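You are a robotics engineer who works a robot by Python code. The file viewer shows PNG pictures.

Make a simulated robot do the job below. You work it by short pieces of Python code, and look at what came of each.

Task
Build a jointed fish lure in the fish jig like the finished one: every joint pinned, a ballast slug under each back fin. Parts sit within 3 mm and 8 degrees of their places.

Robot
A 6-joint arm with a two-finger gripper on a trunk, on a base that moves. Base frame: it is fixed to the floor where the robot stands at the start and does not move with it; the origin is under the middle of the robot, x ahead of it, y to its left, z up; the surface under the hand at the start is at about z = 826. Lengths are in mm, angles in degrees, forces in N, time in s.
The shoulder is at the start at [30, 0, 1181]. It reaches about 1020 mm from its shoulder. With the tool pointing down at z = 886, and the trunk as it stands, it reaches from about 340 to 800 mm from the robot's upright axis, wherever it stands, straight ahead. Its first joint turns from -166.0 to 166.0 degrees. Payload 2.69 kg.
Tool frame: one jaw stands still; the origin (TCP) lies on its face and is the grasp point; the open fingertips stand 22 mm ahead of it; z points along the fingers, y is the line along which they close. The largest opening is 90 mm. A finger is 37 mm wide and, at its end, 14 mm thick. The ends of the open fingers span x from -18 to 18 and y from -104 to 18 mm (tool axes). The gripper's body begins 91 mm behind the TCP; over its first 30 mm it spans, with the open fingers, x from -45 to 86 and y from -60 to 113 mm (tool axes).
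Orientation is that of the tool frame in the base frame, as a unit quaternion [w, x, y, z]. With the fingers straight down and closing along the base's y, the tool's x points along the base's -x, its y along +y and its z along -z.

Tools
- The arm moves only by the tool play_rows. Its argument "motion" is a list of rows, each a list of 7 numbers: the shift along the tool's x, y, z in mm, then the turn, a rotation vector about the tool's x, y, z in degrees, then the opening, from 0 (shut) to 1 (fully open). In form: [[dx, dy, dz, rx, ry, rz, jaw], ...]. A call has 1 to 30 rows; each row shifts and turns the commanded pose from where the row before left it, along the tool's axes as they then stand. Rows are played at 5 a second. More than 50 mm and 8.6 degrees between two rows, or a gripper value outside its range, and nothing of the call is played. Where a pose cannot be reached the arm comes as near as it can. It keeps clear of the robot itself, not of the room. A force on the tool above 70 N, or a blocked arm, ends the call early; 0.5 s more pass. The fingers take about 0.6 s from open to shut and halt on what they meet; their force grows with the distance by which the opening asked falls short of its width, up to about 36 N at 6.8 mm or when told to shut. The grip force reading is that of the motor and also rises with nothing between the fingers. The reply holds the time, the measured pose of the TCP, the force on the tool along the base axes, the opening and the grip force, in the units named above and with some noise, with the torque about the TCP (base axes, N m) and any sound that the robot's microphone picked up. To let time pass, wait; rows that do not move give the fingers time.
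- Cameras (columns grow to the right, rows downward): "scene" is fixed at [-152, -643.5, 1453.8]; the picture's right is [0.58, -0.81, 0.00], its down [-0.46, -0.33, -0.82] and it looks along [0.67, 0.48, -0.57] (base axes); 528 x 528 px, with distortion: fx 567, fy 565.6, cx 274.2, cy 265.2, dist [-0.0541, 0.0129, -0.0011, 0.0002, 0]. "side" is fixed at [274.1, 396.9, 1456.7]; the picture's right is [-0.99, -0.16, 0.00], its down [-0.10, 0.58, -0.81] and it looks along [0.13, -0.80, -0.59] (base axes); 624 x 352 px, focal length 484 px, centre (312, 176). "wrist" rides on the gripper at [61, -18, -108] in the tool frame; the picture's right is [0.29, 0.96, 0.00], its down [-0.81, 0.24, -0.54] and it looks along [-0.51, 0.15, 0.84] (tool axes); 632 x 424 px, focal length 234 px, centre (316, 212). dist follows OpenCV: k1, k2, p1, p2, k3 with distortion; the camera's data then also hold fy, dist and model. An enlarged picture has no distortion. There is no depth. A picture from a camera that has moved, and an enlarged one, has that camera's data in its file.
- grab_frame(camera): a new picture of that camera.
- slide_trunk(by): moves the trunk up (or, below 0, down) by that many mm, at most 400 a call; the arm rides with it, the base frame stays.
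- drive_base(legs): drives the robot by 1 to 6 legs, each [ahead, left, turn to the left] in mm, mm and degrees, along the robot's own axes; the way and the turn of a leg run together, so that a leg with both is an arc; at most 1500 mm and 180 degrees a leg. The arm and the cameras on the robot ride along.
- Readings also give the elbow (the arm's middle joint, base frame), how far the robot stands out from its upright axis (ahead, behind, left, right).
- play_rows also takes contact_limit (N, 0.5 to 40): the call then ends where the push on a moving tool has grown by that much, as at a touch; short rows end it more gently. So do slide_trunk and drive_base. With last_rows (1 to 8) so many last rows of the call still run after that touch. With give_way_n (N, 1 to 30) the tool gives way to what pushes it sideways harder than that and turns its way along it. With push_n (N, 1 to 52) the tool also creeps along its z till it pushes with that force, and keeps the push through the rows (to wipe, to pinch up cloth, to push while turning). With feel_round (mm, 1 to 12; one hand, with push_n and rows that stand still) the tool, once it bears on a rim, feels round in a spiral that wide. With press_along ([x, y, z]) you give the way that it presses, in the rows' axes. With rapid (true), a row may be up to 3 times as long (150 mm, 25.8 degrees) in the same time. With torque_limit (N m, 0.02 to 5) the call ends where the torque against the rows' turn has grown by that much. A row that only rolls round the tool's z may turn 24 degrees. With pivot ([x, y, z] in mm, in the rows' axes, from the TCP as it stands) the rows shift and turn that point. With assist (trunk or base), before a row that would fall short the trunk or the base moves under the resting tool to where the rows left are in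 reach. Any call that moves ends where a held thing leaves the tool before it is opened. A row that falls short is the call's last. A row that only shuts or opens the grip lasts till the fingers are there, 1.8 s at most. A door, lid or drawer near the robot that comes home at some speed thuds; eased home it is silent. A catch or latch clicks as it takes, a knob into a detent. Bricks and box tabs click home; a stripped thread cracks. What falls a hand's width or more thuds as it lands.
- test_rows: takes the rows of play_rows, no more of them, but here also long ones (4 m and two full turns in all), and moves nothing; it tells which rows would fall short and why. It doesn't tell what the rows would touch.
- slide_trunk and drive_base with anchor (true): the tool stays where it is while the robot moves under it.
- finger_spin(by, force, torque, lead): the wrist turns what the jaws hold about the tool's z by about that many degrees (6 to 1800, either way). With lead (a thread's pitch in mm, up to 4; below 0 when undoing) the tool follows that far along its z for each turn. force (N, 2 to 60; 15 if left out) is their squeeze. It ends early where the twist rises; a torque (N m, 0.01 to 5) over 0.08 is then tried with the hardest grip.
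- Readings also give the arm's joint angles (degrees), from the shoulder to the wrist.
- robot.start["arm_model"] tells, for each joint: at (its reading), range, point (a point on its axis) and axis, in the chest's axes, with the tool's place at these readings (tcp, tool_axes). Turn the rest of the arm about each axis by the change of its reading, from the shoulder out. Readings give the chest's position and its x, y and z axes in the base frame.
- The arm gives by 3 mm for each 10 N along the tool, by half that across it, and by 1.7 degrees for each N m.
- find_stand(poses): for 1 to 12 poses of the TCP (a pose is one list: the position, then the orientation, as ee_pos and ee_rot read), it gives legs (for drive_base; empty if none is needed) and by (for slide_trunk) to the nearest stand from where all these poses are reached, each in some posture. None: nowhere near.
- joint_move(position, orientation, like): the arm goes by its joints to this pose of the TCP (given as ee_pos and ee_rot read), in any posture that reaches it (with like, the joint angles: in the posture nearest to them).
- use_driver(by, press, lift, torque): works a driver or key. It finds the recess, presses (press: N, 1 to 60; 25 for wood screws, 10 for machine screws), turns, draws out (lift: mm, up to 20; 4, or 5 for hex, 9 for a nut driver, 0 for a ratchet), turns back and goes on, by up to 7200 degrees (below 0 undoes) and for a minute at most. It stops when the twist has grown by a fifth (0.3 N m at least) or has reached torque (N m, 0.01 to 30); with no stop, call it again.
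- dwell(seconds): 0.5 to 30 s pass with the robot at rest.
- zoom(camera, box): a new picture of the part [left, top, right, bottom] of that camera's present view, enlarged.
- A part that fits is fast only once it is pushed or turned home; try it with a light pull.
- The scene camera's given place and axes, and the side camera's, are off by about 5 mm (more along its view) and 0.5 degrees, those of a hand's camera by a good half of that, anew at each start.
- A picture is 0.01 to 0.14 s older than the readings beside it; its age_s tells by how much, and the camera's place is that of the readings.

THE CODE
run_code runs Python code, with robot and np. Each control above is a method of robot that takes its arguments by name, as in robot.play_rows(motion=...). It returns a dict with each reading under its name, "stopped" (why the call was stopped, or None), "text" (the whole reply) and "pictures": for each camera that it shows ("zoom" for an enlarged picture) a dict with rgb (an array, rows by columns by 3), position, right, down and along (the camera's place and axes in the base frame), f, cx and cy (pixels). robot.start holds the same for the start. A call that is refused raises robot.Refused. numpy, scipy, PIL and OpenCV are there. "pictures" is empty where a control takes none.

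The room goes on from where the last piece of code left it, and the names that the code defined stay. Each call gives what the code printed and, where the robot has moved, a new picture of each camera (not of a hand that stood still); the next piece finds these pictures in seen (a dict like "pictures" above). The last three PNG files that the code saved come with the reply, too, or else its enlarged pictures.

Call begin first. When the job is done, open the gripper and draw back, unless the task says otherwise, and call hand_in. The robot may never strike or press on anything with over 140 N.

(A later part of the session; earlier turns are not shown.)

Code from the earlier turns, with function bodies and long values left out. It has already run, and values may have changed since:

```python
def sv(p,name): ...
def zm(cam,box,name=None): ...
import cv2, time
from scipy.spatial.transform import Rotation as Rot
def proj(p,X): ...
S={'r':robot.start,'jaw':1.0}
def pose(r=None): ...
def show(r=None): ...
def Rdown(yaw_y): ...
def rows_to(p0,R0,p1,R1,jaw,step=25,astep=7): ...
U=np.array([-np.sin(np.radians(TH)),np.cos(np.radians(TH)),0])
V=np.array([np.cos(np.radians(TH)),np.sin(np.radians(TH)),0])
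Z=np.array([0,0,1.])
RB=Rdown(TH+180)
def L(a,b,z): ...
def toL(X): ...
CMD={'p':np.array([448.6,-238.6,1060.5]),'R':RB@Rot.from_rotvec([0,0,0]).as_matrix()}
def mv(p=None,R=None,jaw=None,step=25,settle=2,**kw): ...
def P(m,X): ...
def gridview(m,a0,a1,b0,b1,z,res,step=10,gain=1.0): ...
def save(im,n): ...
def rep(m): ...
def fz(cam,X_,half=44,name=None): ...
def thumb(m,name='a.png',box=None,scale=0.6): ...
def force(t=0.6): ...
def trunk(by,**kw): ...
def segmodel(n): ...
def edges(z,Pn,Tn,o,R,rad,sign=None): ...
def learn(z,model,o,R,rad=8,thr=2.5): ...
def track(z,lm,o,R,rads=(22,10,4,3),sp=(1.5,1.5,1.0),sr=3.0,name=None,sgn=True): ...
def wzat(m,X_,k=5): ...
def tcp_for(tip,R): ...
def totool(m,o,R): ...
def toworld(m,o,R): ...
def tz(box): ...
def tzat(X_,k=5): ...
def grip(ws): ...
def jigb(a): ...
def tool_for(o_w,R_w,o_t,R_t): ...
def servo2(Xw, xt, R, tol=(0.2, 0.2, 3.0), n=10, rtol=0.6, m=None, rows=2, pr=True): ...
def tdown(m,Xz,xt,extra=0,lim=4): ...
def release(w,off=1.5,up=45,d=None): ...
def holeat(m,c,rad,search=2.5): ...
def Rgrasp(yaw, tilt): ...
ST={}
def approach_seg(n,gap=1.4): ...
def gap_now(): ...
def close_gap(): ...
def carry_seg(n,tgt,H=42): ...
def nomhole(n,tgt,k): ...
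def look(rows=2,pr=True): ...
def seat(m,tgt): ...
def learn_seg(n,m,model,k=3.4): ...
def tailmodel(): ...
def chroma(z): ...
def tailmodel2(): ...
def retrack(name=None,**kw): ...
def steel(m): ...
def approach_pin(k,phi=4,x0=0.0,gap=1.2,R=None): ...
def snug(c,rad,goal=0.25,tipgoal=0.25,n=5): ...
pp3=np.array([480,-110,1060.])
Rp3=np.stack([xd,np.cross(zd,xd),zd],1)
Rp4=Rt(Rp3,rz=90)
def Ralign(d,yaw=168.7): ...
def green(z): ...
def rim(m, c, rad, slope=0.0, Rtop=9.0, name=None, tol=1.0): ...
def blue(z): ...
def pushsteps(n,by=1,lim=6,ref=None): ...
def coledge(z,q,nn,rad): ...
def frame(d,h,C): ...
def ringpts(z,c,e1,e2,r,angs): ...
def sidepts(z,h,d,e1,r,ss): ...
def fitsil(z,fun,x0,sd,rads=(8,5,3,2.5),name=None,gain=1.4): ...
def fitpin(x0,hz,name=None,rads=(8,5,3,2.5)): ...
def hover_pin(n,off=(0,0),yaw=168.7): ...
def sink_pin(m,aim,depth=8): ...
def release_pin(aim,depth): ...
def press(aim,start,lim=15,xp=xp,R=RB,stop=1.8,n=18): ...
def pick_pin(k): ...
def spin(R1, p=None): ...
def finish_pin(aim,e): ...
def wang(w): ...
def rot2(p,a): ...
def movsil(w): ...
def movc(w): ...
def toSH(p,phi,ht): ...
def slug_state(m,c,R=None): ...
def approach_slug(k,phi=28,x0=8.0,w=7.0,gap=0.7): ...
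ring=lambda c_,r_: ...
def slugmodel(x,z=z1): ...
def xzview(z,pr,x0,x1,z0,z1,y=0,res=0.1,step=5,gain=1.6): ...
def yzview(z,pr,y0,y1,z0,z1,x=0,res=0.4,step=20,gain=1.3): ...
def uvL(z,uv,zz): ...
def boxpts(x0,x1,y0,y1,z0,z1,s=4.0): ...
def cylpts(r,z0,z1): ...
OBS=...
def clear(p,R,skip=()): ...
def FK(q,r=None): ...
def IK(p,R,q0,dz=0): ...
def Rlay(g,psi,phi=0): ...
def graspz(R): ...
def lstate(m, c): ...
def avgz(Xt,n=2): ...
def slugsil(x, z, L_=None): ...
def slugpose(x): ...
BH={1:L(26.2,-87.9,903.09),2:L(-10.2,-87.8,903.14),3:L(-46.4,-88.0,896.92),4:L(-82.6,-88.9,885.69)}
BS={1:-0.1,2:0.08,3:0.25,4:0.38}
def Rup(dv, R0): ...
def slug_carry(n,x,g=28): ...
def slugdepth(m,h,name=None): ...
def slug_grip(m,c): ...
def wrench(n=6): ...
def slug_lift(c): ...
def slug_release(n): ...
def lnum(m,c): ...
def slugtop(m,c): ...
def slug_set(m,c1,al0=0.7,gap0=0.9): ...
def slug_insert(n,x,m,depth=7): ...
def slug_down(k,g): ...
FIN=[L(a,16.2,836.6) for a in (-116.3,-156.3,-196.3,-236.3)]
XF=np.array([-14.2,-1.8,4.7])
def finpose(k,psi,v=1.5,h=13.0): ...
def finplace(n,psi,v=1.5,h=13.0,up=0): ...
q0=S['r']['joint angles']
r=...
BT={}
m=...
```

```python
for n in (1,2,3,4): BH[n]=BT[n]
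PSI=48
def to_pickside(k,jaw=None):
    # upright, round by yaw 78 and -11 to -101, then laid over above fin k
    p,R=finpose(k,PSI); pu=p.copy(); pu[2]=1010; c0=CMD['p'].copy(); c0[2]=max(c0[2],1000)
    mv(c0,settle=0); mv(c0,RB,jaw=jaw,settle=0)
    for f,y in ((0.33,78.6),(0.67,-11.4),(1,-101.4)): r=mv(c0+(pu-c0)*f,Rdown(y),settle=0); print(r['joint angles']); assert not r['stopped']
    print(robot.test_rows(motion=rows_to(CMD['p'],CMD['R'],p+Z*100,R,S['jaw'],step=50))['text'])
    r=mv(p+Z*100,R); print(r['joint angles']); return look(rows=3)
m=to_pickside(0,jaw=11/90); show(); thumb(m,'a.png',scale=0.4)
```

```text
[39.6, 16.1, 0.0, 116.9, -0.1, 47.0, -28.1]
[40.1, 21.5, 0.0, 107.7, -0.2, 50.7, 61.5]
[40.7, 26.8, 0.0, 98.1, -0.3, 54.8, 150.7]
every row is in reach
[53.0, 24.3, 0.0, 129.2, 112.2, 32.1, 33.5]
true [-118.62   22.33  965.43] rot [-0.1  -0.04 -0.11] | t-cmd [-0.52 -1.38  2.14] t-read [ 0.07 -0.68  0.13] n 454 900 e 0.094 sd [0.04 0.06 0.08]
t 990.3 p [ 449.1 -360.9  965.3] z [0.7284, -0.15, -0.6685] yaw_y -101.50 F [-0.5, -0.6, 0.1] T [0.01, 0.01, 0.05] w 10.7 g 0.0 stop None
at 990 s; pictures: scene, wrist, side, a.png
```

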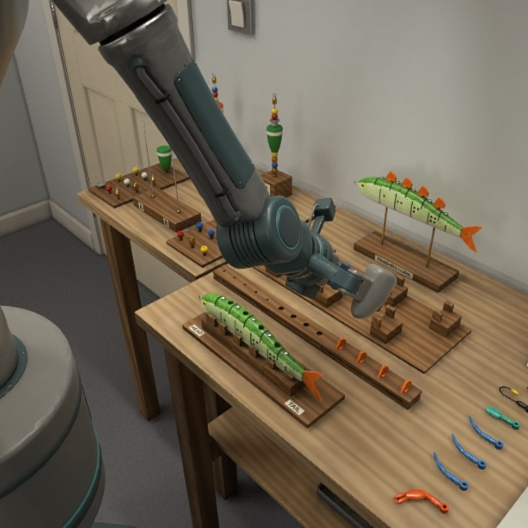

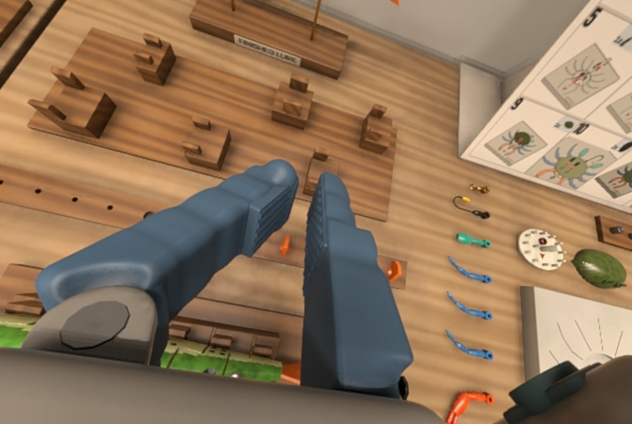

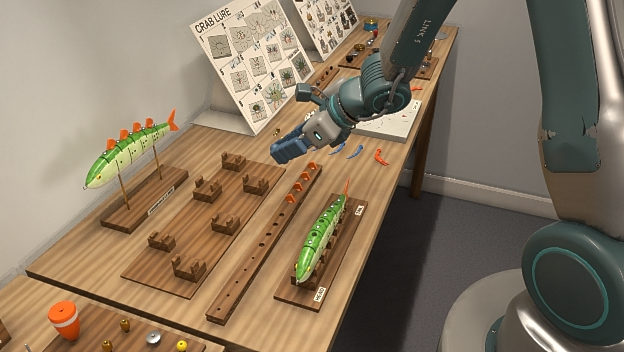

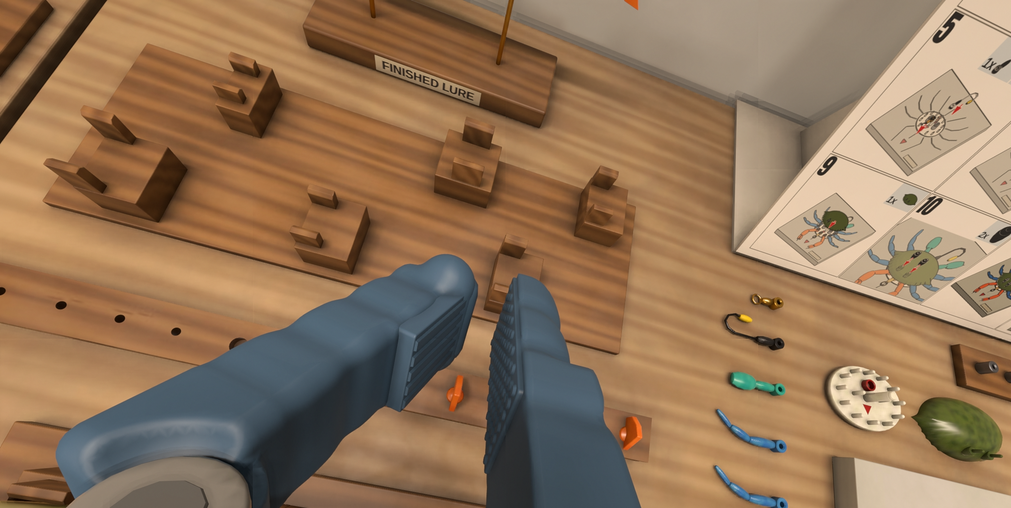

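```python
FOUT=np.array([(-11,1.4),(-2,18.4),(5,15.9),(11.5,9.4),(11,1.4)])
def finlines(o,ex,ey,ez,plug=0):
    # o: centre of the boss's underside; ex toward the blunt end
    Ls=[]
    for s in (-2,2): P_=o+FOUT[:,:1]*ex+FOUT[:,1:]*ez+s*ey; Ls.append(np.vstack([P_,P_[:1]]))
    t=np.radians(np.arange(0,361,10))[:,None]
    for h,r_ in [(0,5.5),(3.9,5.5)]+([(-plug,4.6)] if plug else []): Ls.append(o+r_*(np.cos(t)*ex+np.sin(t)*ey)+h*ez)
    return Ls
def drawL(z,Ls,gain=1.3,half=120,c=None,sc=3):
    q=P(z,c).astype(int); x0,y0=max(q[0]-half,0),max(q[1]-half,0)
    im=cv2.resize(np.clip(z['rgb'][y0:y0+2*half,x0:x0+2*half]*gain,0,255).astype(np.uint8),None,fx=sc,fy=sc,interpolation=cv2.INTER_CUBIC)
    for l in Ls: cv2.polylines(im,[np.round(((P(z,l)-[x0,y0]+0.5)*sc-0.5)*16).astype(np.int32)],False,(0,255,255),1,cv2.LINE_AA,4)
    return im
k=0; p,R=finpose(k,PSI); mv(p+Z*25+R[:,1]*2,R,contact_limit=5); m=look(rows=3); print(clear(m['p'],m['R'])[:3])
z1=wzat(m,FIN[k]+Z*8,k=6); save(np.hstack([drawL(z1,[],c=FIN[k]+Z*8,half=100),drawL(z1,finlines(FIN[k],V,U,Z),c=FIN[k]+Z*8,half=100)]),'a.png')
zs=fz('side',FIN[1]+Z*8,half=22); save(drawL(zs,finlines(FIN[0],V,U,Z)+finlines(FIN[1],V,U,Z),c=FIN[1]*0.5+FIN[0]*0.5+Z*8,half=170,sc=2),'b.png')
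```

```text
true [-119.89   24.69  888.53] rot [-0.05  0.   -0.08] | t-cmd [0.21 0.98 0.23] t-read [ 0.15 -0.23 -0.77] n 271 607 e 0.100 sd [0.03 0.08 0.09]
[(24.4, 'box', 'fish4'), (27.3, 'housing', 'fish2'), (28.5, 'box', 'fish7')]
at 994 s; pictures: scene, wrist, side, a.png, b.png
```

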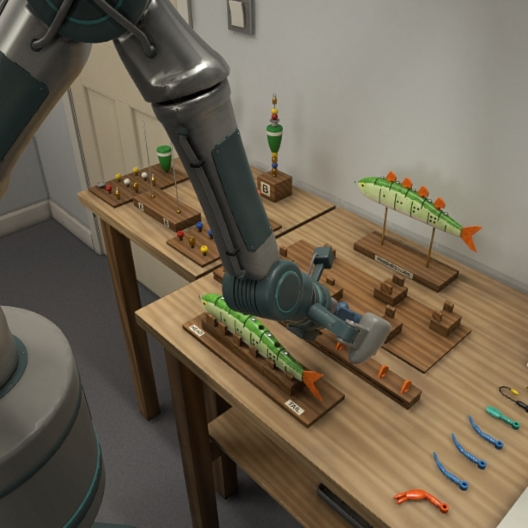

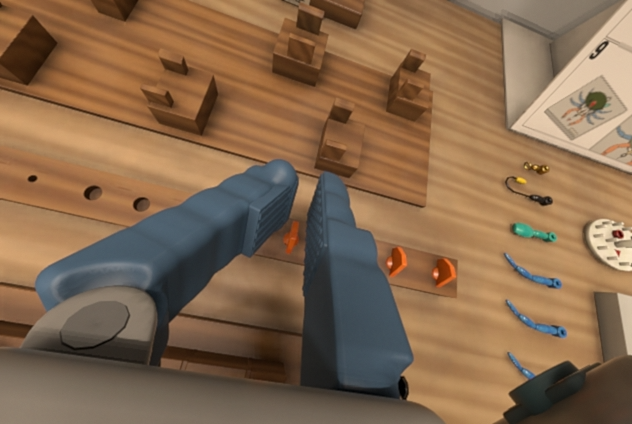

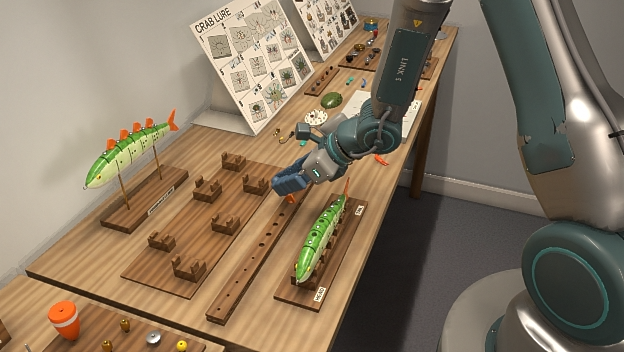

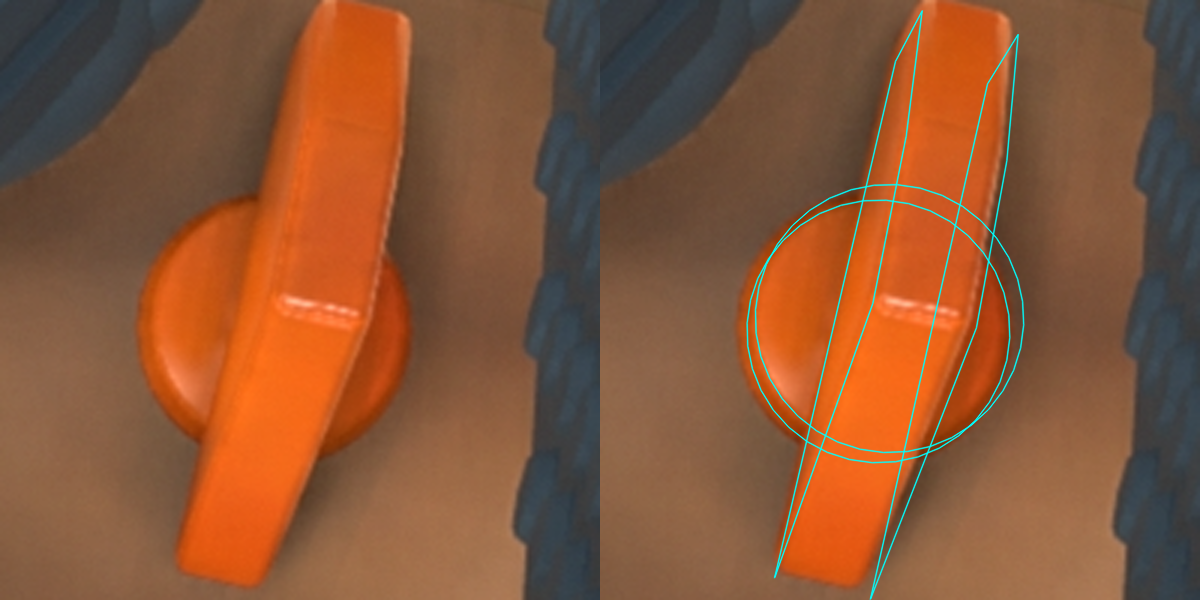

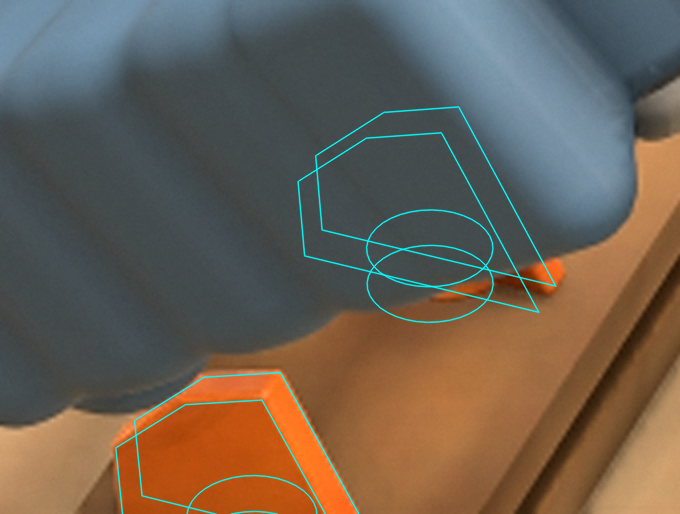

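```python
def fstate(m,o):
    X=m['p']+m['R']@XF; t=m['R'].T@(o+Z*13-m['p']); return (X-o)@V,t[1],(X-o)[2]
def fin_down(o,v=1.5):
    R=Rlay(-90,PSI); xt=np.array([XF[0],-3.4,XF[2]]); Xw=o+V*v+Z*13
    mv(Xw+Z*10-R@xt,R,contact_limit=4); m=servo2(Xw+Z*10,xt,R,tol=(0.35,0.5,2),rows=3,pr=False); print('v %.2f y %.2f h %.2f'%fstate(m,o))
    tdown(m,Xw[2]+1.5,xt,lim=3)
    for i in range(6):
        F=force(); m=look(rows=3,pr=False); s=fstate(m,o); print(F,'v %.2f y %.2f h %.2f'%s)
        if F[2]>1.3 or s[2]<12.6: break
        if abs(s[1]+3.0)>0.6 or abs(s[0]-v)>0.8: mv(CMD['p']+R[:,1]*(s[1]+3.0)*0.6-V*(s[0]-v)*0.6)
        trunk(-1)
    z1=wzat(m,o+Z*8,k=6); save(np.hstack([drawL(z1,[],c=o+Z*8,half=130,sc=2),drawL(z1,finlines(o,V,U,Z),c=o+Z*8,half=130,sc=2)]),'a.png'); return m
o=FIN[0]+U*0.35; m=fin_down(o); fz('side',o+Z*8,half=30,name='b.png'); fz('scene',L(-110,-70,890),half=45,name='c.png');
```

```text
v 1.35 y -3.17 h 22.15
[ 0.08 -0.63  0.2 ] v 2.27 y -3.27 h 14.29
[-0.35 -0.23  2.2 ] v 2.31 y -3.29 h 13.29
at 999 s; pictures: scene, wrist, side, a.png, b.png, c.png
```

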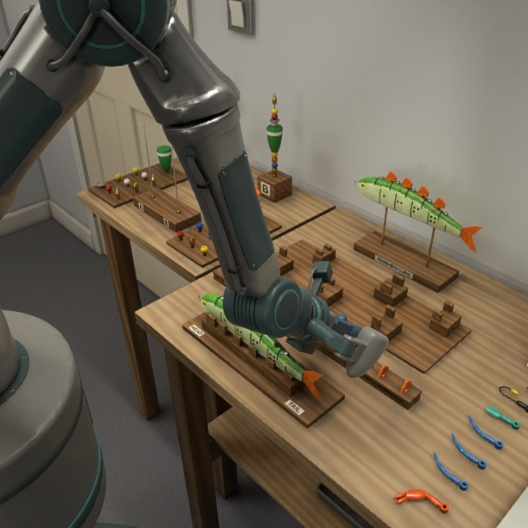

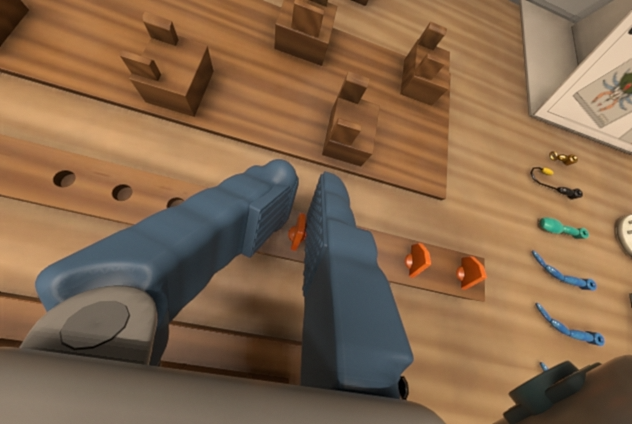

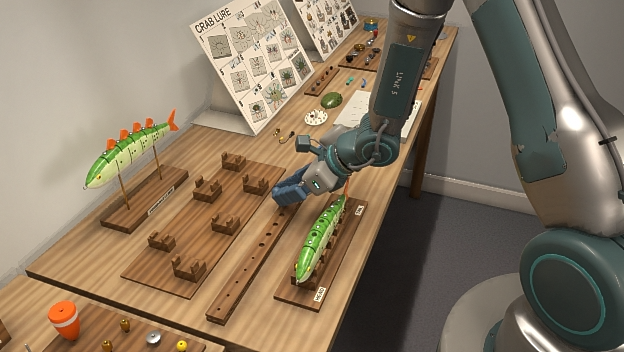

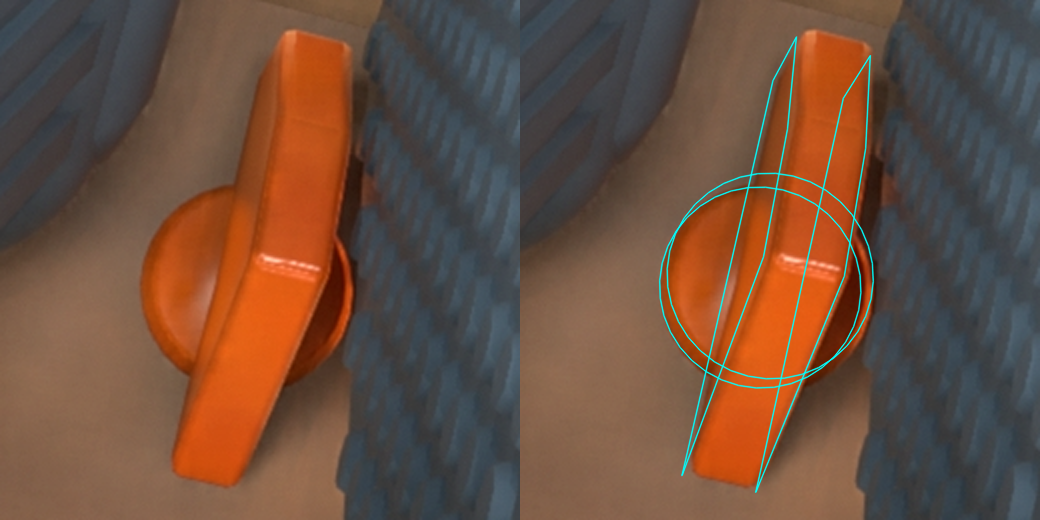

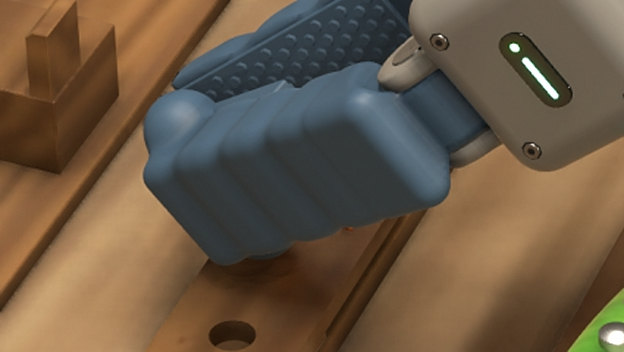

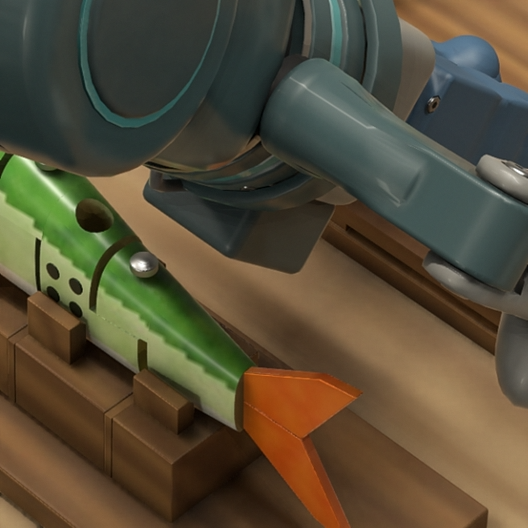

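```python
mv(CMD['p']-V*1.0-CMD['R'][:,1]*0.4+Z*0.3); m=look(rows=3,pr=False); print(force(),'v %.2f y %.2f h %.2f'%fstate(m,o))
if fstate(m,o)[2]>13.7: trunk(-1); m=look(rows=3,pr=False); print(force(),'v %.2f y %.2f h %.2f'%fstate(m,o))
r=grip([6.5,1.5]); m=look(rows=3,pr=False); print(force(),'v %.2f y %.2f h %.2f'%fstate(m,o))
z1=wzat(m,o+Z*8,k=6); save(np.hstack([drawL(z1,[],c=o+Z*8,half=130,sc=2),drawL(z1,finlines(o,V,U,Z),c=o+Z*8,half=130,sc=2)]),'a.png')
```

```text
[-0.31  0.47  0.2 ] v 1.19 y -3.32 h 13.69
  grip w 4.1 g 33.5 F [-0.08 -0.39 -0.9 ]
[-1.2   0.14 -0.2 ] v 1.10 y -2.82 h 13.87
at 1002 s; pictures: scene, wrist, side, a.png
```

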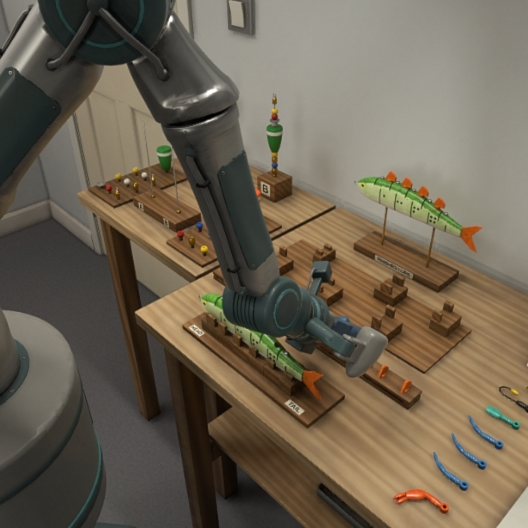

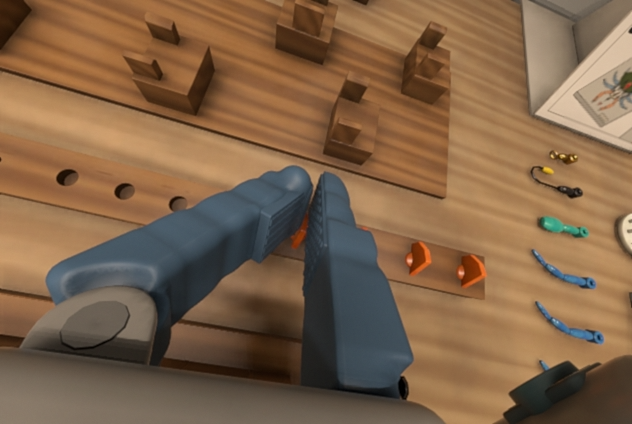

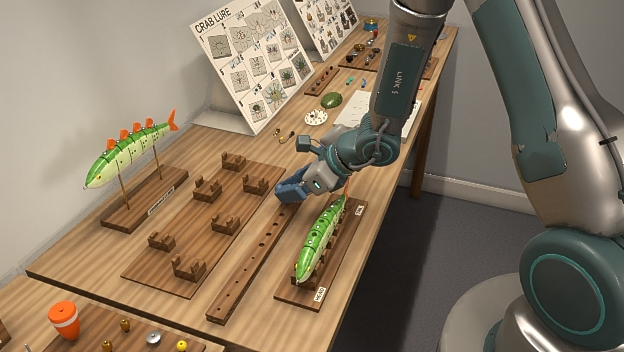

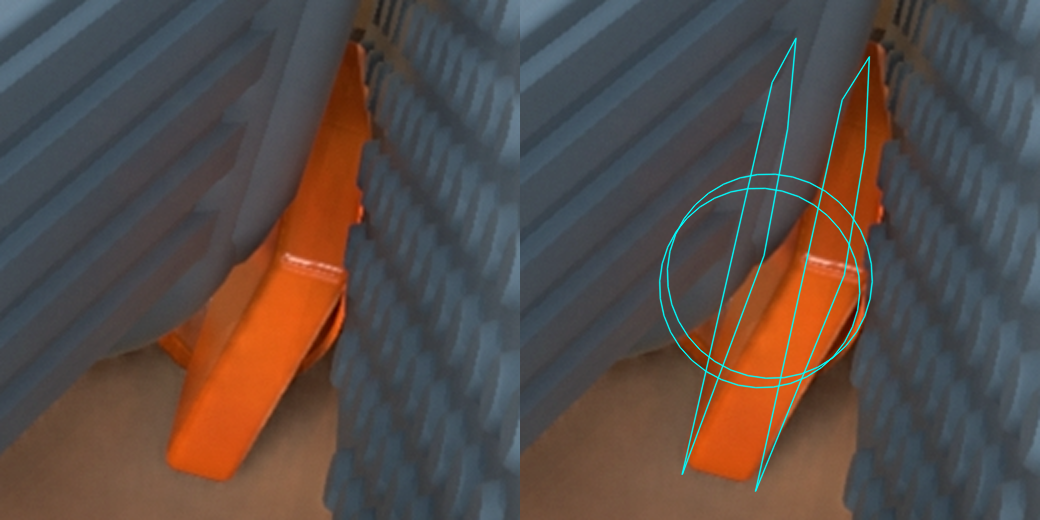

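```python
def fin_lift(m,o):
    ST.update(fo=m['R'].T@(o-m['p']),fR=m['R'].T@np.stack([V,U,Z],1))
    r=trunk(4,contact_limit=8); za=avgz(XF); F=force(3); zb=avgz(XF); print(F,S['r']['gripper_width'],S['r']['grip_force']); assert S['r']['grip_force']>10 and S['r']['gripper_width']>2.2
    r=trunk(25,contact_limit=8); zc=avgz(XF,3); print(r['gripper_width'],r['grip_force'])
    q=P(za,XF).astype(int); save(np.hstack([cv2.resize(np.clip(z_['rgb'][q[1]-110:q[1]+160,q[0]-100:q[0]+70]*1.3,0,255).astype(np.uint8),None,fx=2,fy=2,interpolation=cv2.INTER_CUBIC) for z_ in (za,zb,zc)]),'a.png'); return zc
zt=fin_lift(m,o); m=look(rows=3); z1=wzat(m,o,k=6); sv(z1,'b.png'); fz('side',o+Z*25,half=30,name='c.png');
```

```text
[-1.06 -0.19  0.1 ] 4.1 32.7
4.1 33.5
true [-118.64   23.82  892.64] rot [-0.03 -0.07  0.01] | t-cmd [ 0.14  0.49 -0.51] t-read [ 0.58 -1.13  0.04] n 285 630 e 0.095 sd [0.03 0.08 0.09]
at 1008 s; pictures: scene, wrist, side, a.png, b.png, c.png
```

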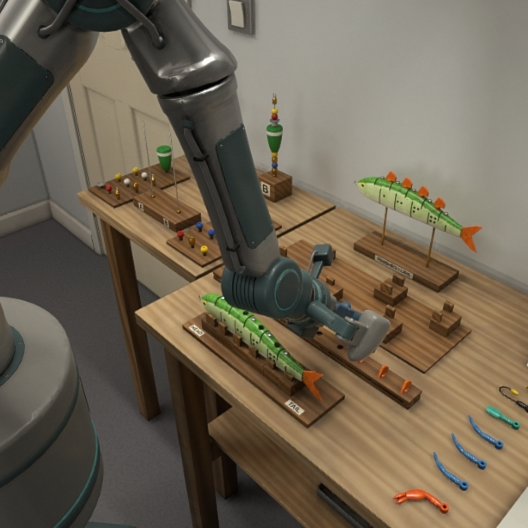

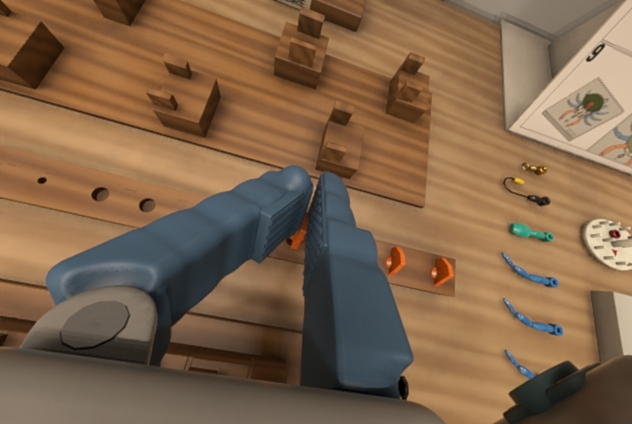

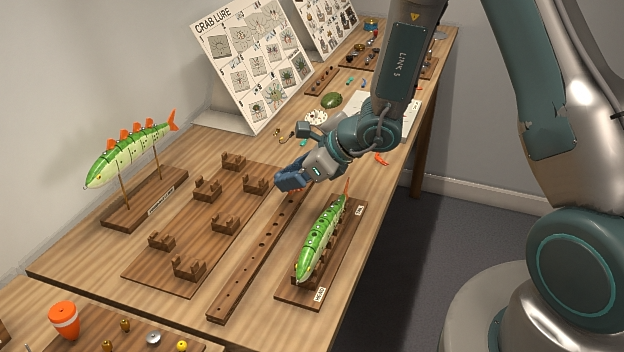

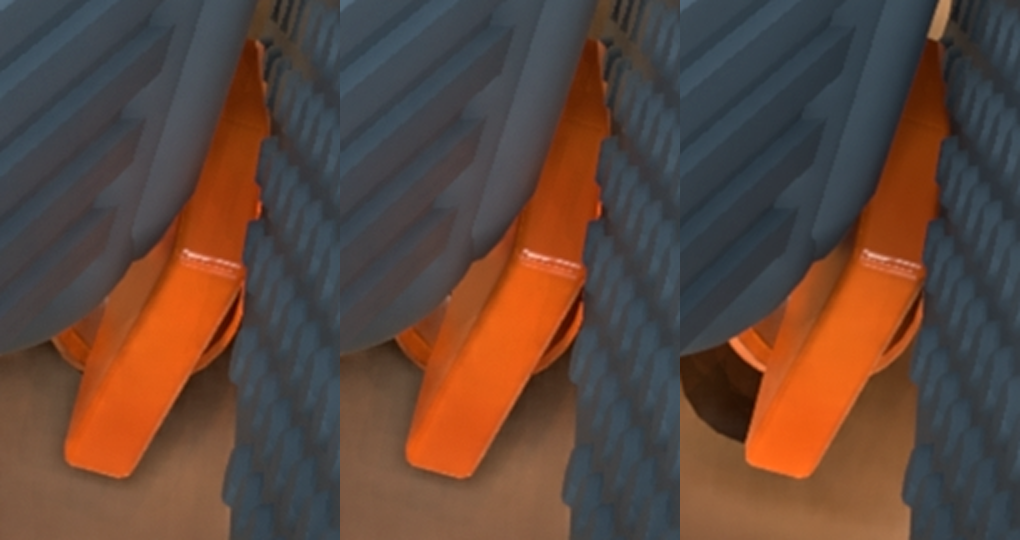

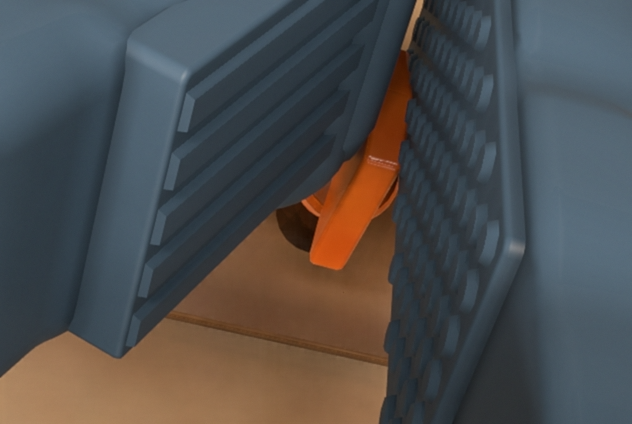

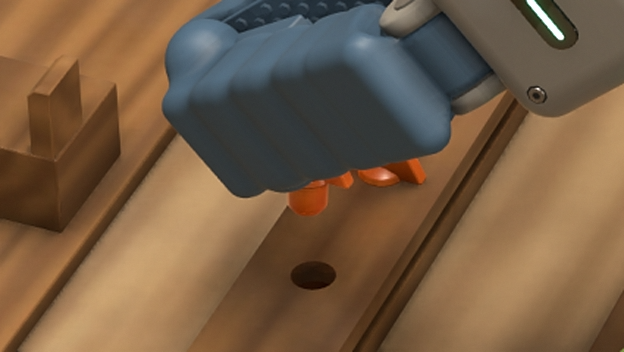

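```python
def from_pickside(pend):
    c0=CMD['p'].copy(); c0[2]=975; mv(c0,settle=0); c0[2]=1010; r=mv(c0,Rdown(-101.4),settle=0); assert not r['stopped']
    for f,y in ((0.5,-11.4),(1,78.6)): r=mv(c0+(pend-c0)*f,Rdown(y),settle=0); assert not r['stopped'] and r['grip_force']>10
from_pickside(np.array([450.,-200,1040]))
fo,fR=ST['fo'],ST['fR']
def finT(x):
    # x: shift (along plate, across, up), turn about these axes [deg] of the fin in the tool frame
    Rr=fR@Rot.from_rotvec(x[3:6],degrees=True).as_matrix(); return fo+fR@x[:3],Rr
print(np.linalg.det(fR),np.round(fR,2),fo)
xf=np.array([0.25,0.35,0,4.5,0,-0.4]); o_,R_=finT(xf); print('top lateral (tool y)',(o_+R_@[-2,0,18.4])[1]-(fo+fR@[-2,0,18.4])[1])
ims=[]
for Rv in (Rp4,Rp3):
    r=mv(pp3,Rv); force(0.5); p,R=pose(S['r']); q=proj(robot.start['pictures']['side'],p+R@[-15,0,10])[0]
    zA=zm('side',[q[0]-52,q[1]-29.3,q[0]+52,q[1]+29.3])
    if Rv is Rp4: im=xzview(zA,(p,R),-45,20,-20,35,gain=1.3); ST['z4']=(zA,p,R)
    else: im=yzview(zA,(p,R),-35,25,-20,35,x=-25,res=0.1,step=5); ST['z3']=(zA,p,R)
    ims.append(im)
save(np.hstack(ims),'a.png')
```

```text
1.0000000000000009 [[ 0.67 -0.    0.74]
 [ 0.   -1.   -0.  ]
 [ 0.74  0.   -0.67]] [-25.22  -2.8   13.19]
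top lateral (tool y) 1.0799163585476124
at 1023 s; pictures: scene, wrist, side, a.png
```

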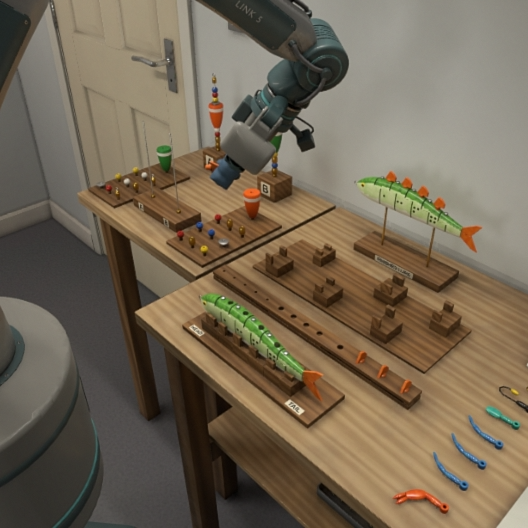

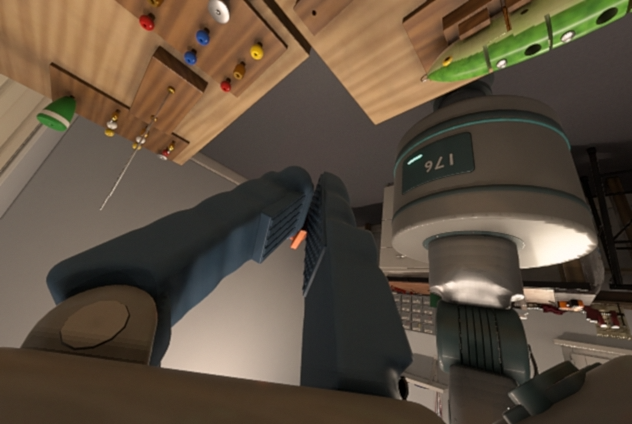

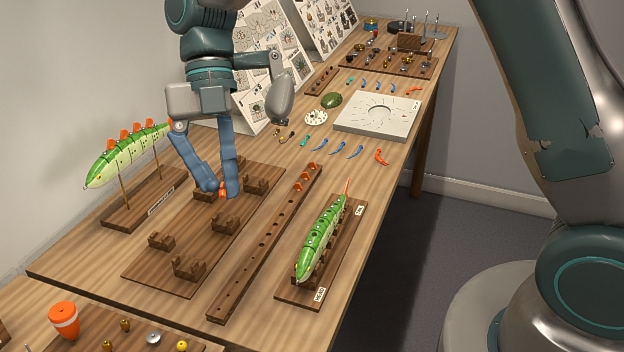

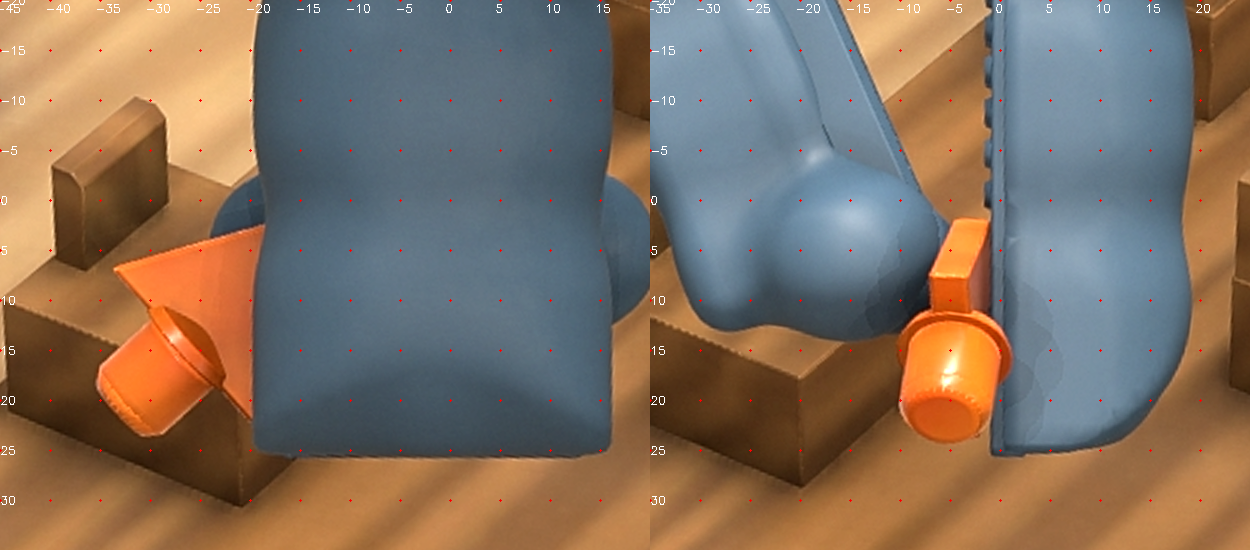

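```python
PL=8.55
def fin_carry(n,xf):
    o_,R_=finT(xf); R=np.stack([-U,V,Z],1)@R_.T; xb=o_-R_[:,2]*PL; ST.update(xb=xb,Rp=R,n=n,xf=xf)
    X1=BH[n]-U*17; X1[2]=975; r=mv(np.r_[(X1-R@xb)[:2],1030],RB,settle=0); r=mv(X1-R@xb,R); assert r['grip_force']>10 and not r['stopped']; print(r['joint angles'])
    m=look(rows=3); X1[2]=max(BH[n][2]+16,0)+(16 if n<4 else 0); mv(X1-R@xb,step=12,contact_limit=4); m=look(rows=3); print(clear(m['p'],m['R'])[:2])
    h,rad,e=rim(m,BH[n],4.8,BS[n],name='b.png'); print('hole',toL(h),round(rad,2),round(e,3),'was',toL(BH[n])); return m,h
xf=np.array([0.3,0.4,0,5.0,0,-0.4])
mv(np.array([440.,-200,1050]),RB,settle=0)
m,hB=fin_carry(4,xf); show()
zt2=avgz(XF,2); o_,R_=finT(xf); save(np.hstack([drawL(z_,finlines(o_,*R_.T),c=XF,half=150,sc=2) for z_ in (zt,zt2)]),'a.png')
```

```text
[23.6, 18.7, 0.0, 131.8, -72.3, 50.6, -45.2]
true [-105.18  -90.56 1012.75] rot [ 0.06 -0.06  0.3 ] | t-cmd [0.05 0.07 1.47] t-read [ 1.93  0.97 -0.65] n 53 577 e 0.111 sd [0.19 0.24 0.17]
true [-105.87  -90.81  937.5 ] rot [0.04 0.13 0.2 ] | t-cmd [-0.64 -0.18 -0.46] t-read [0.04 0.87 0.  ] n 72 478 e 0.029 sd [0.28 0.77 0.23]
[(39.3, 'fingers', 'fish2'), (39.7, 'fingers', 'fish3')]
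hole [-82.82 -90.14 885.69] 4.86 0.04 was [-81.38 -89.86 885.69]
t 1032.6 p [ 339.2 -325.7  937.5] z [-0.1986, -0.7184, -0.6667] yaw_y 168.76 F [0.8, 0.5, -1.1] T [0.01, 0.03, 0.0] w 3.6 g 32.7 stop None
at 1033 s; pictures: scene, wrist, side, b.png, a.png
```

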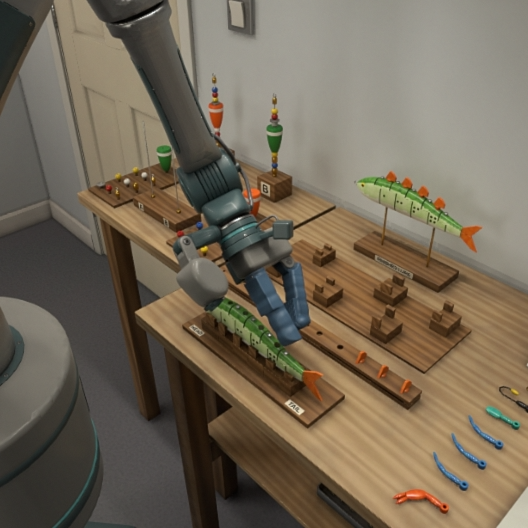

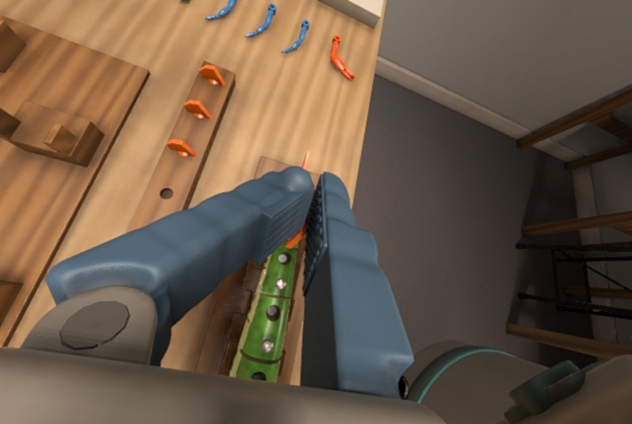

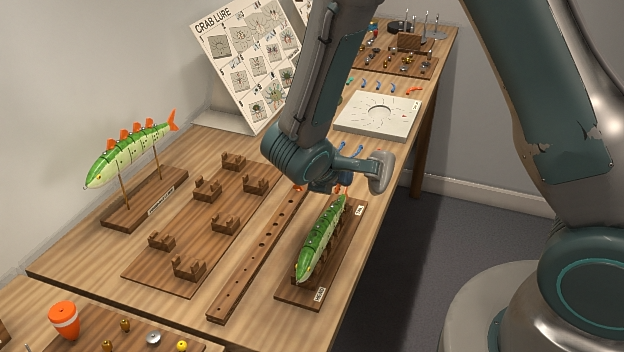

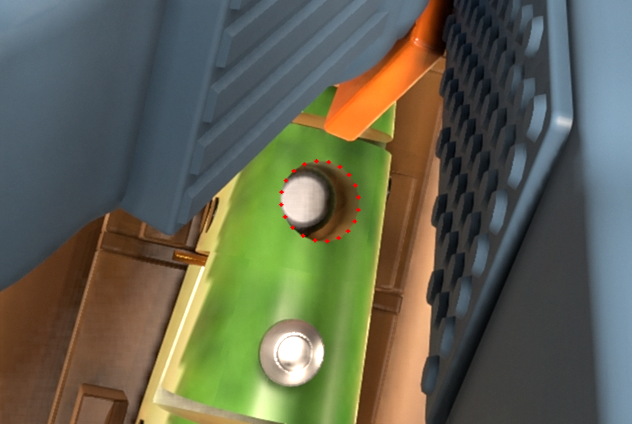

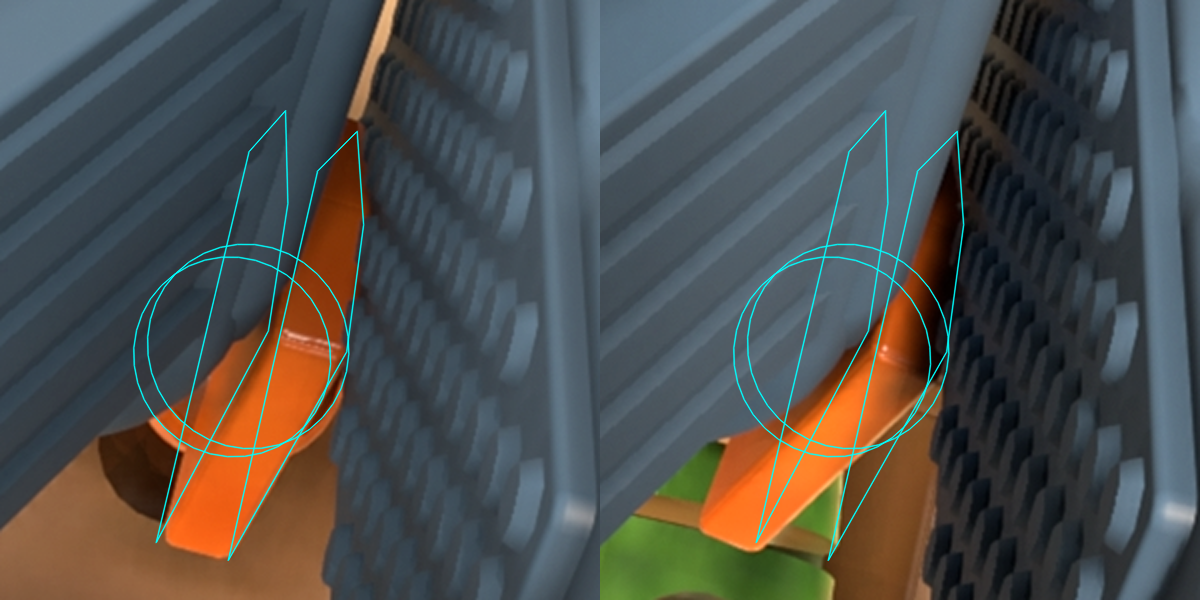

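```python
zt3=avgz(XF,2); Xo=m['p']+m['R']@o_
zsc=fz('scene',Xo,half=22); zsd=fz('side',Xo,half=22)
Rw=m['R']@R_
save(np.hstack([drawL(z_,[],c=XF,half=150,sc=2,gain=1.6) for z_ in (zt2,zt3)]),'a.png')
save(drawL(zsc,finlines(Xo,*Rw.T,plug=PL),c=Xo,half=200,sc=2),'b.png'); save(drawL(zsd,finlines(Xo,*Rw.T,plug=PL),c=Xo,half=170,sc=2),'c.png'); show()
```

```text
t 1032.6 p [ 339.2 -325.7  937.5] z [-0.1986, -0.7184, -0.6667] yaw_y 168.76 F [0.8, 0.5, -1.1] T [0.01, 0.03, 0.0] w 3.6 g 32.7 stop None
at 1033 s; pictures: a.png, b.png, c.png
```

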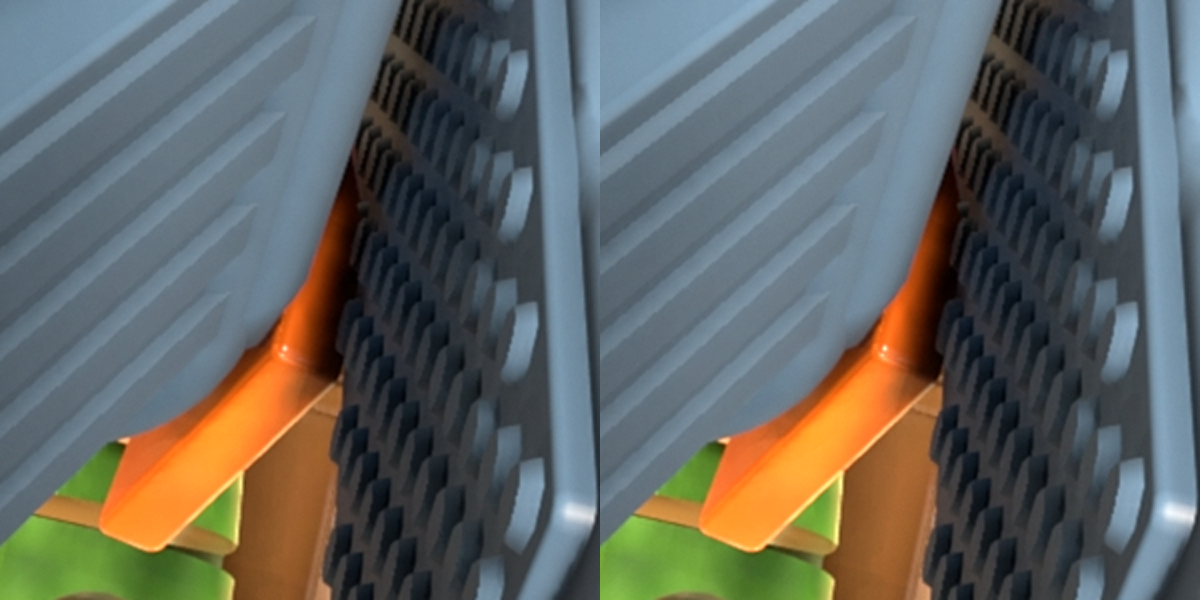

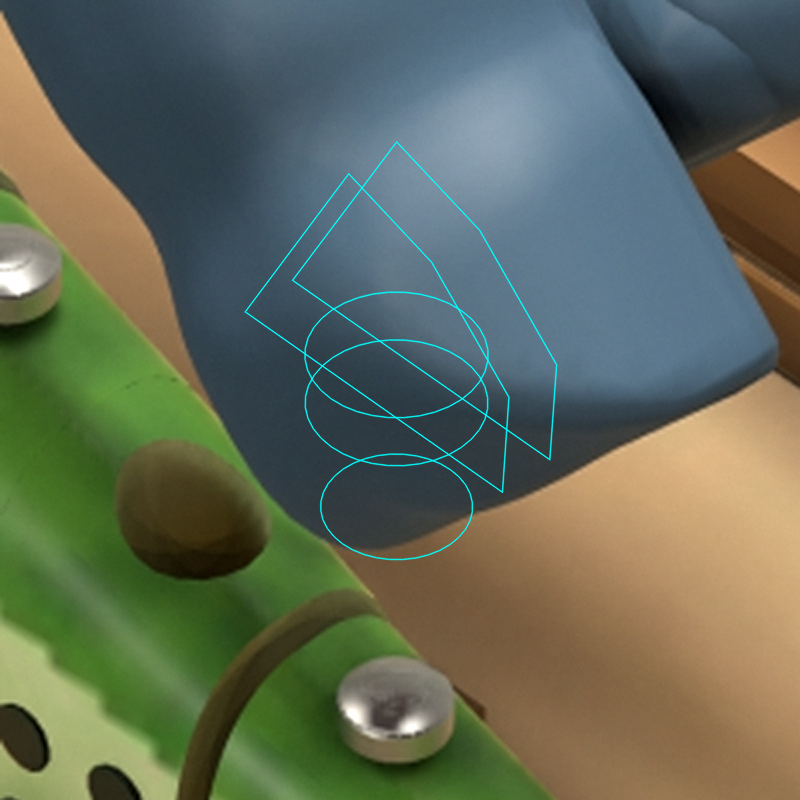

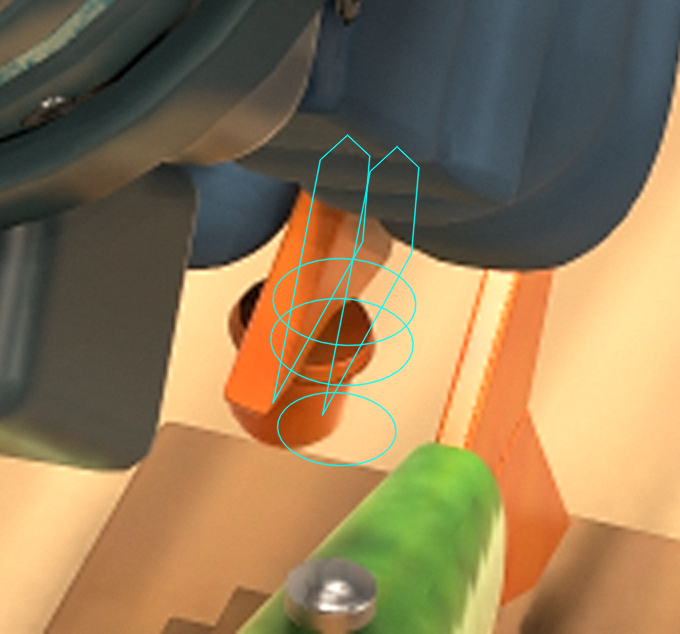

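```python
import os,re
fs=sorted([f for f in os.listdir('.') if re.match(r'\d+_',f)],key=lambda f:int(f.split('_')[0])); print(len(fs)); print(fs[-90:])
```

```text
0
[]
at 1033 s; pictures: none, as the robot has not moved
```

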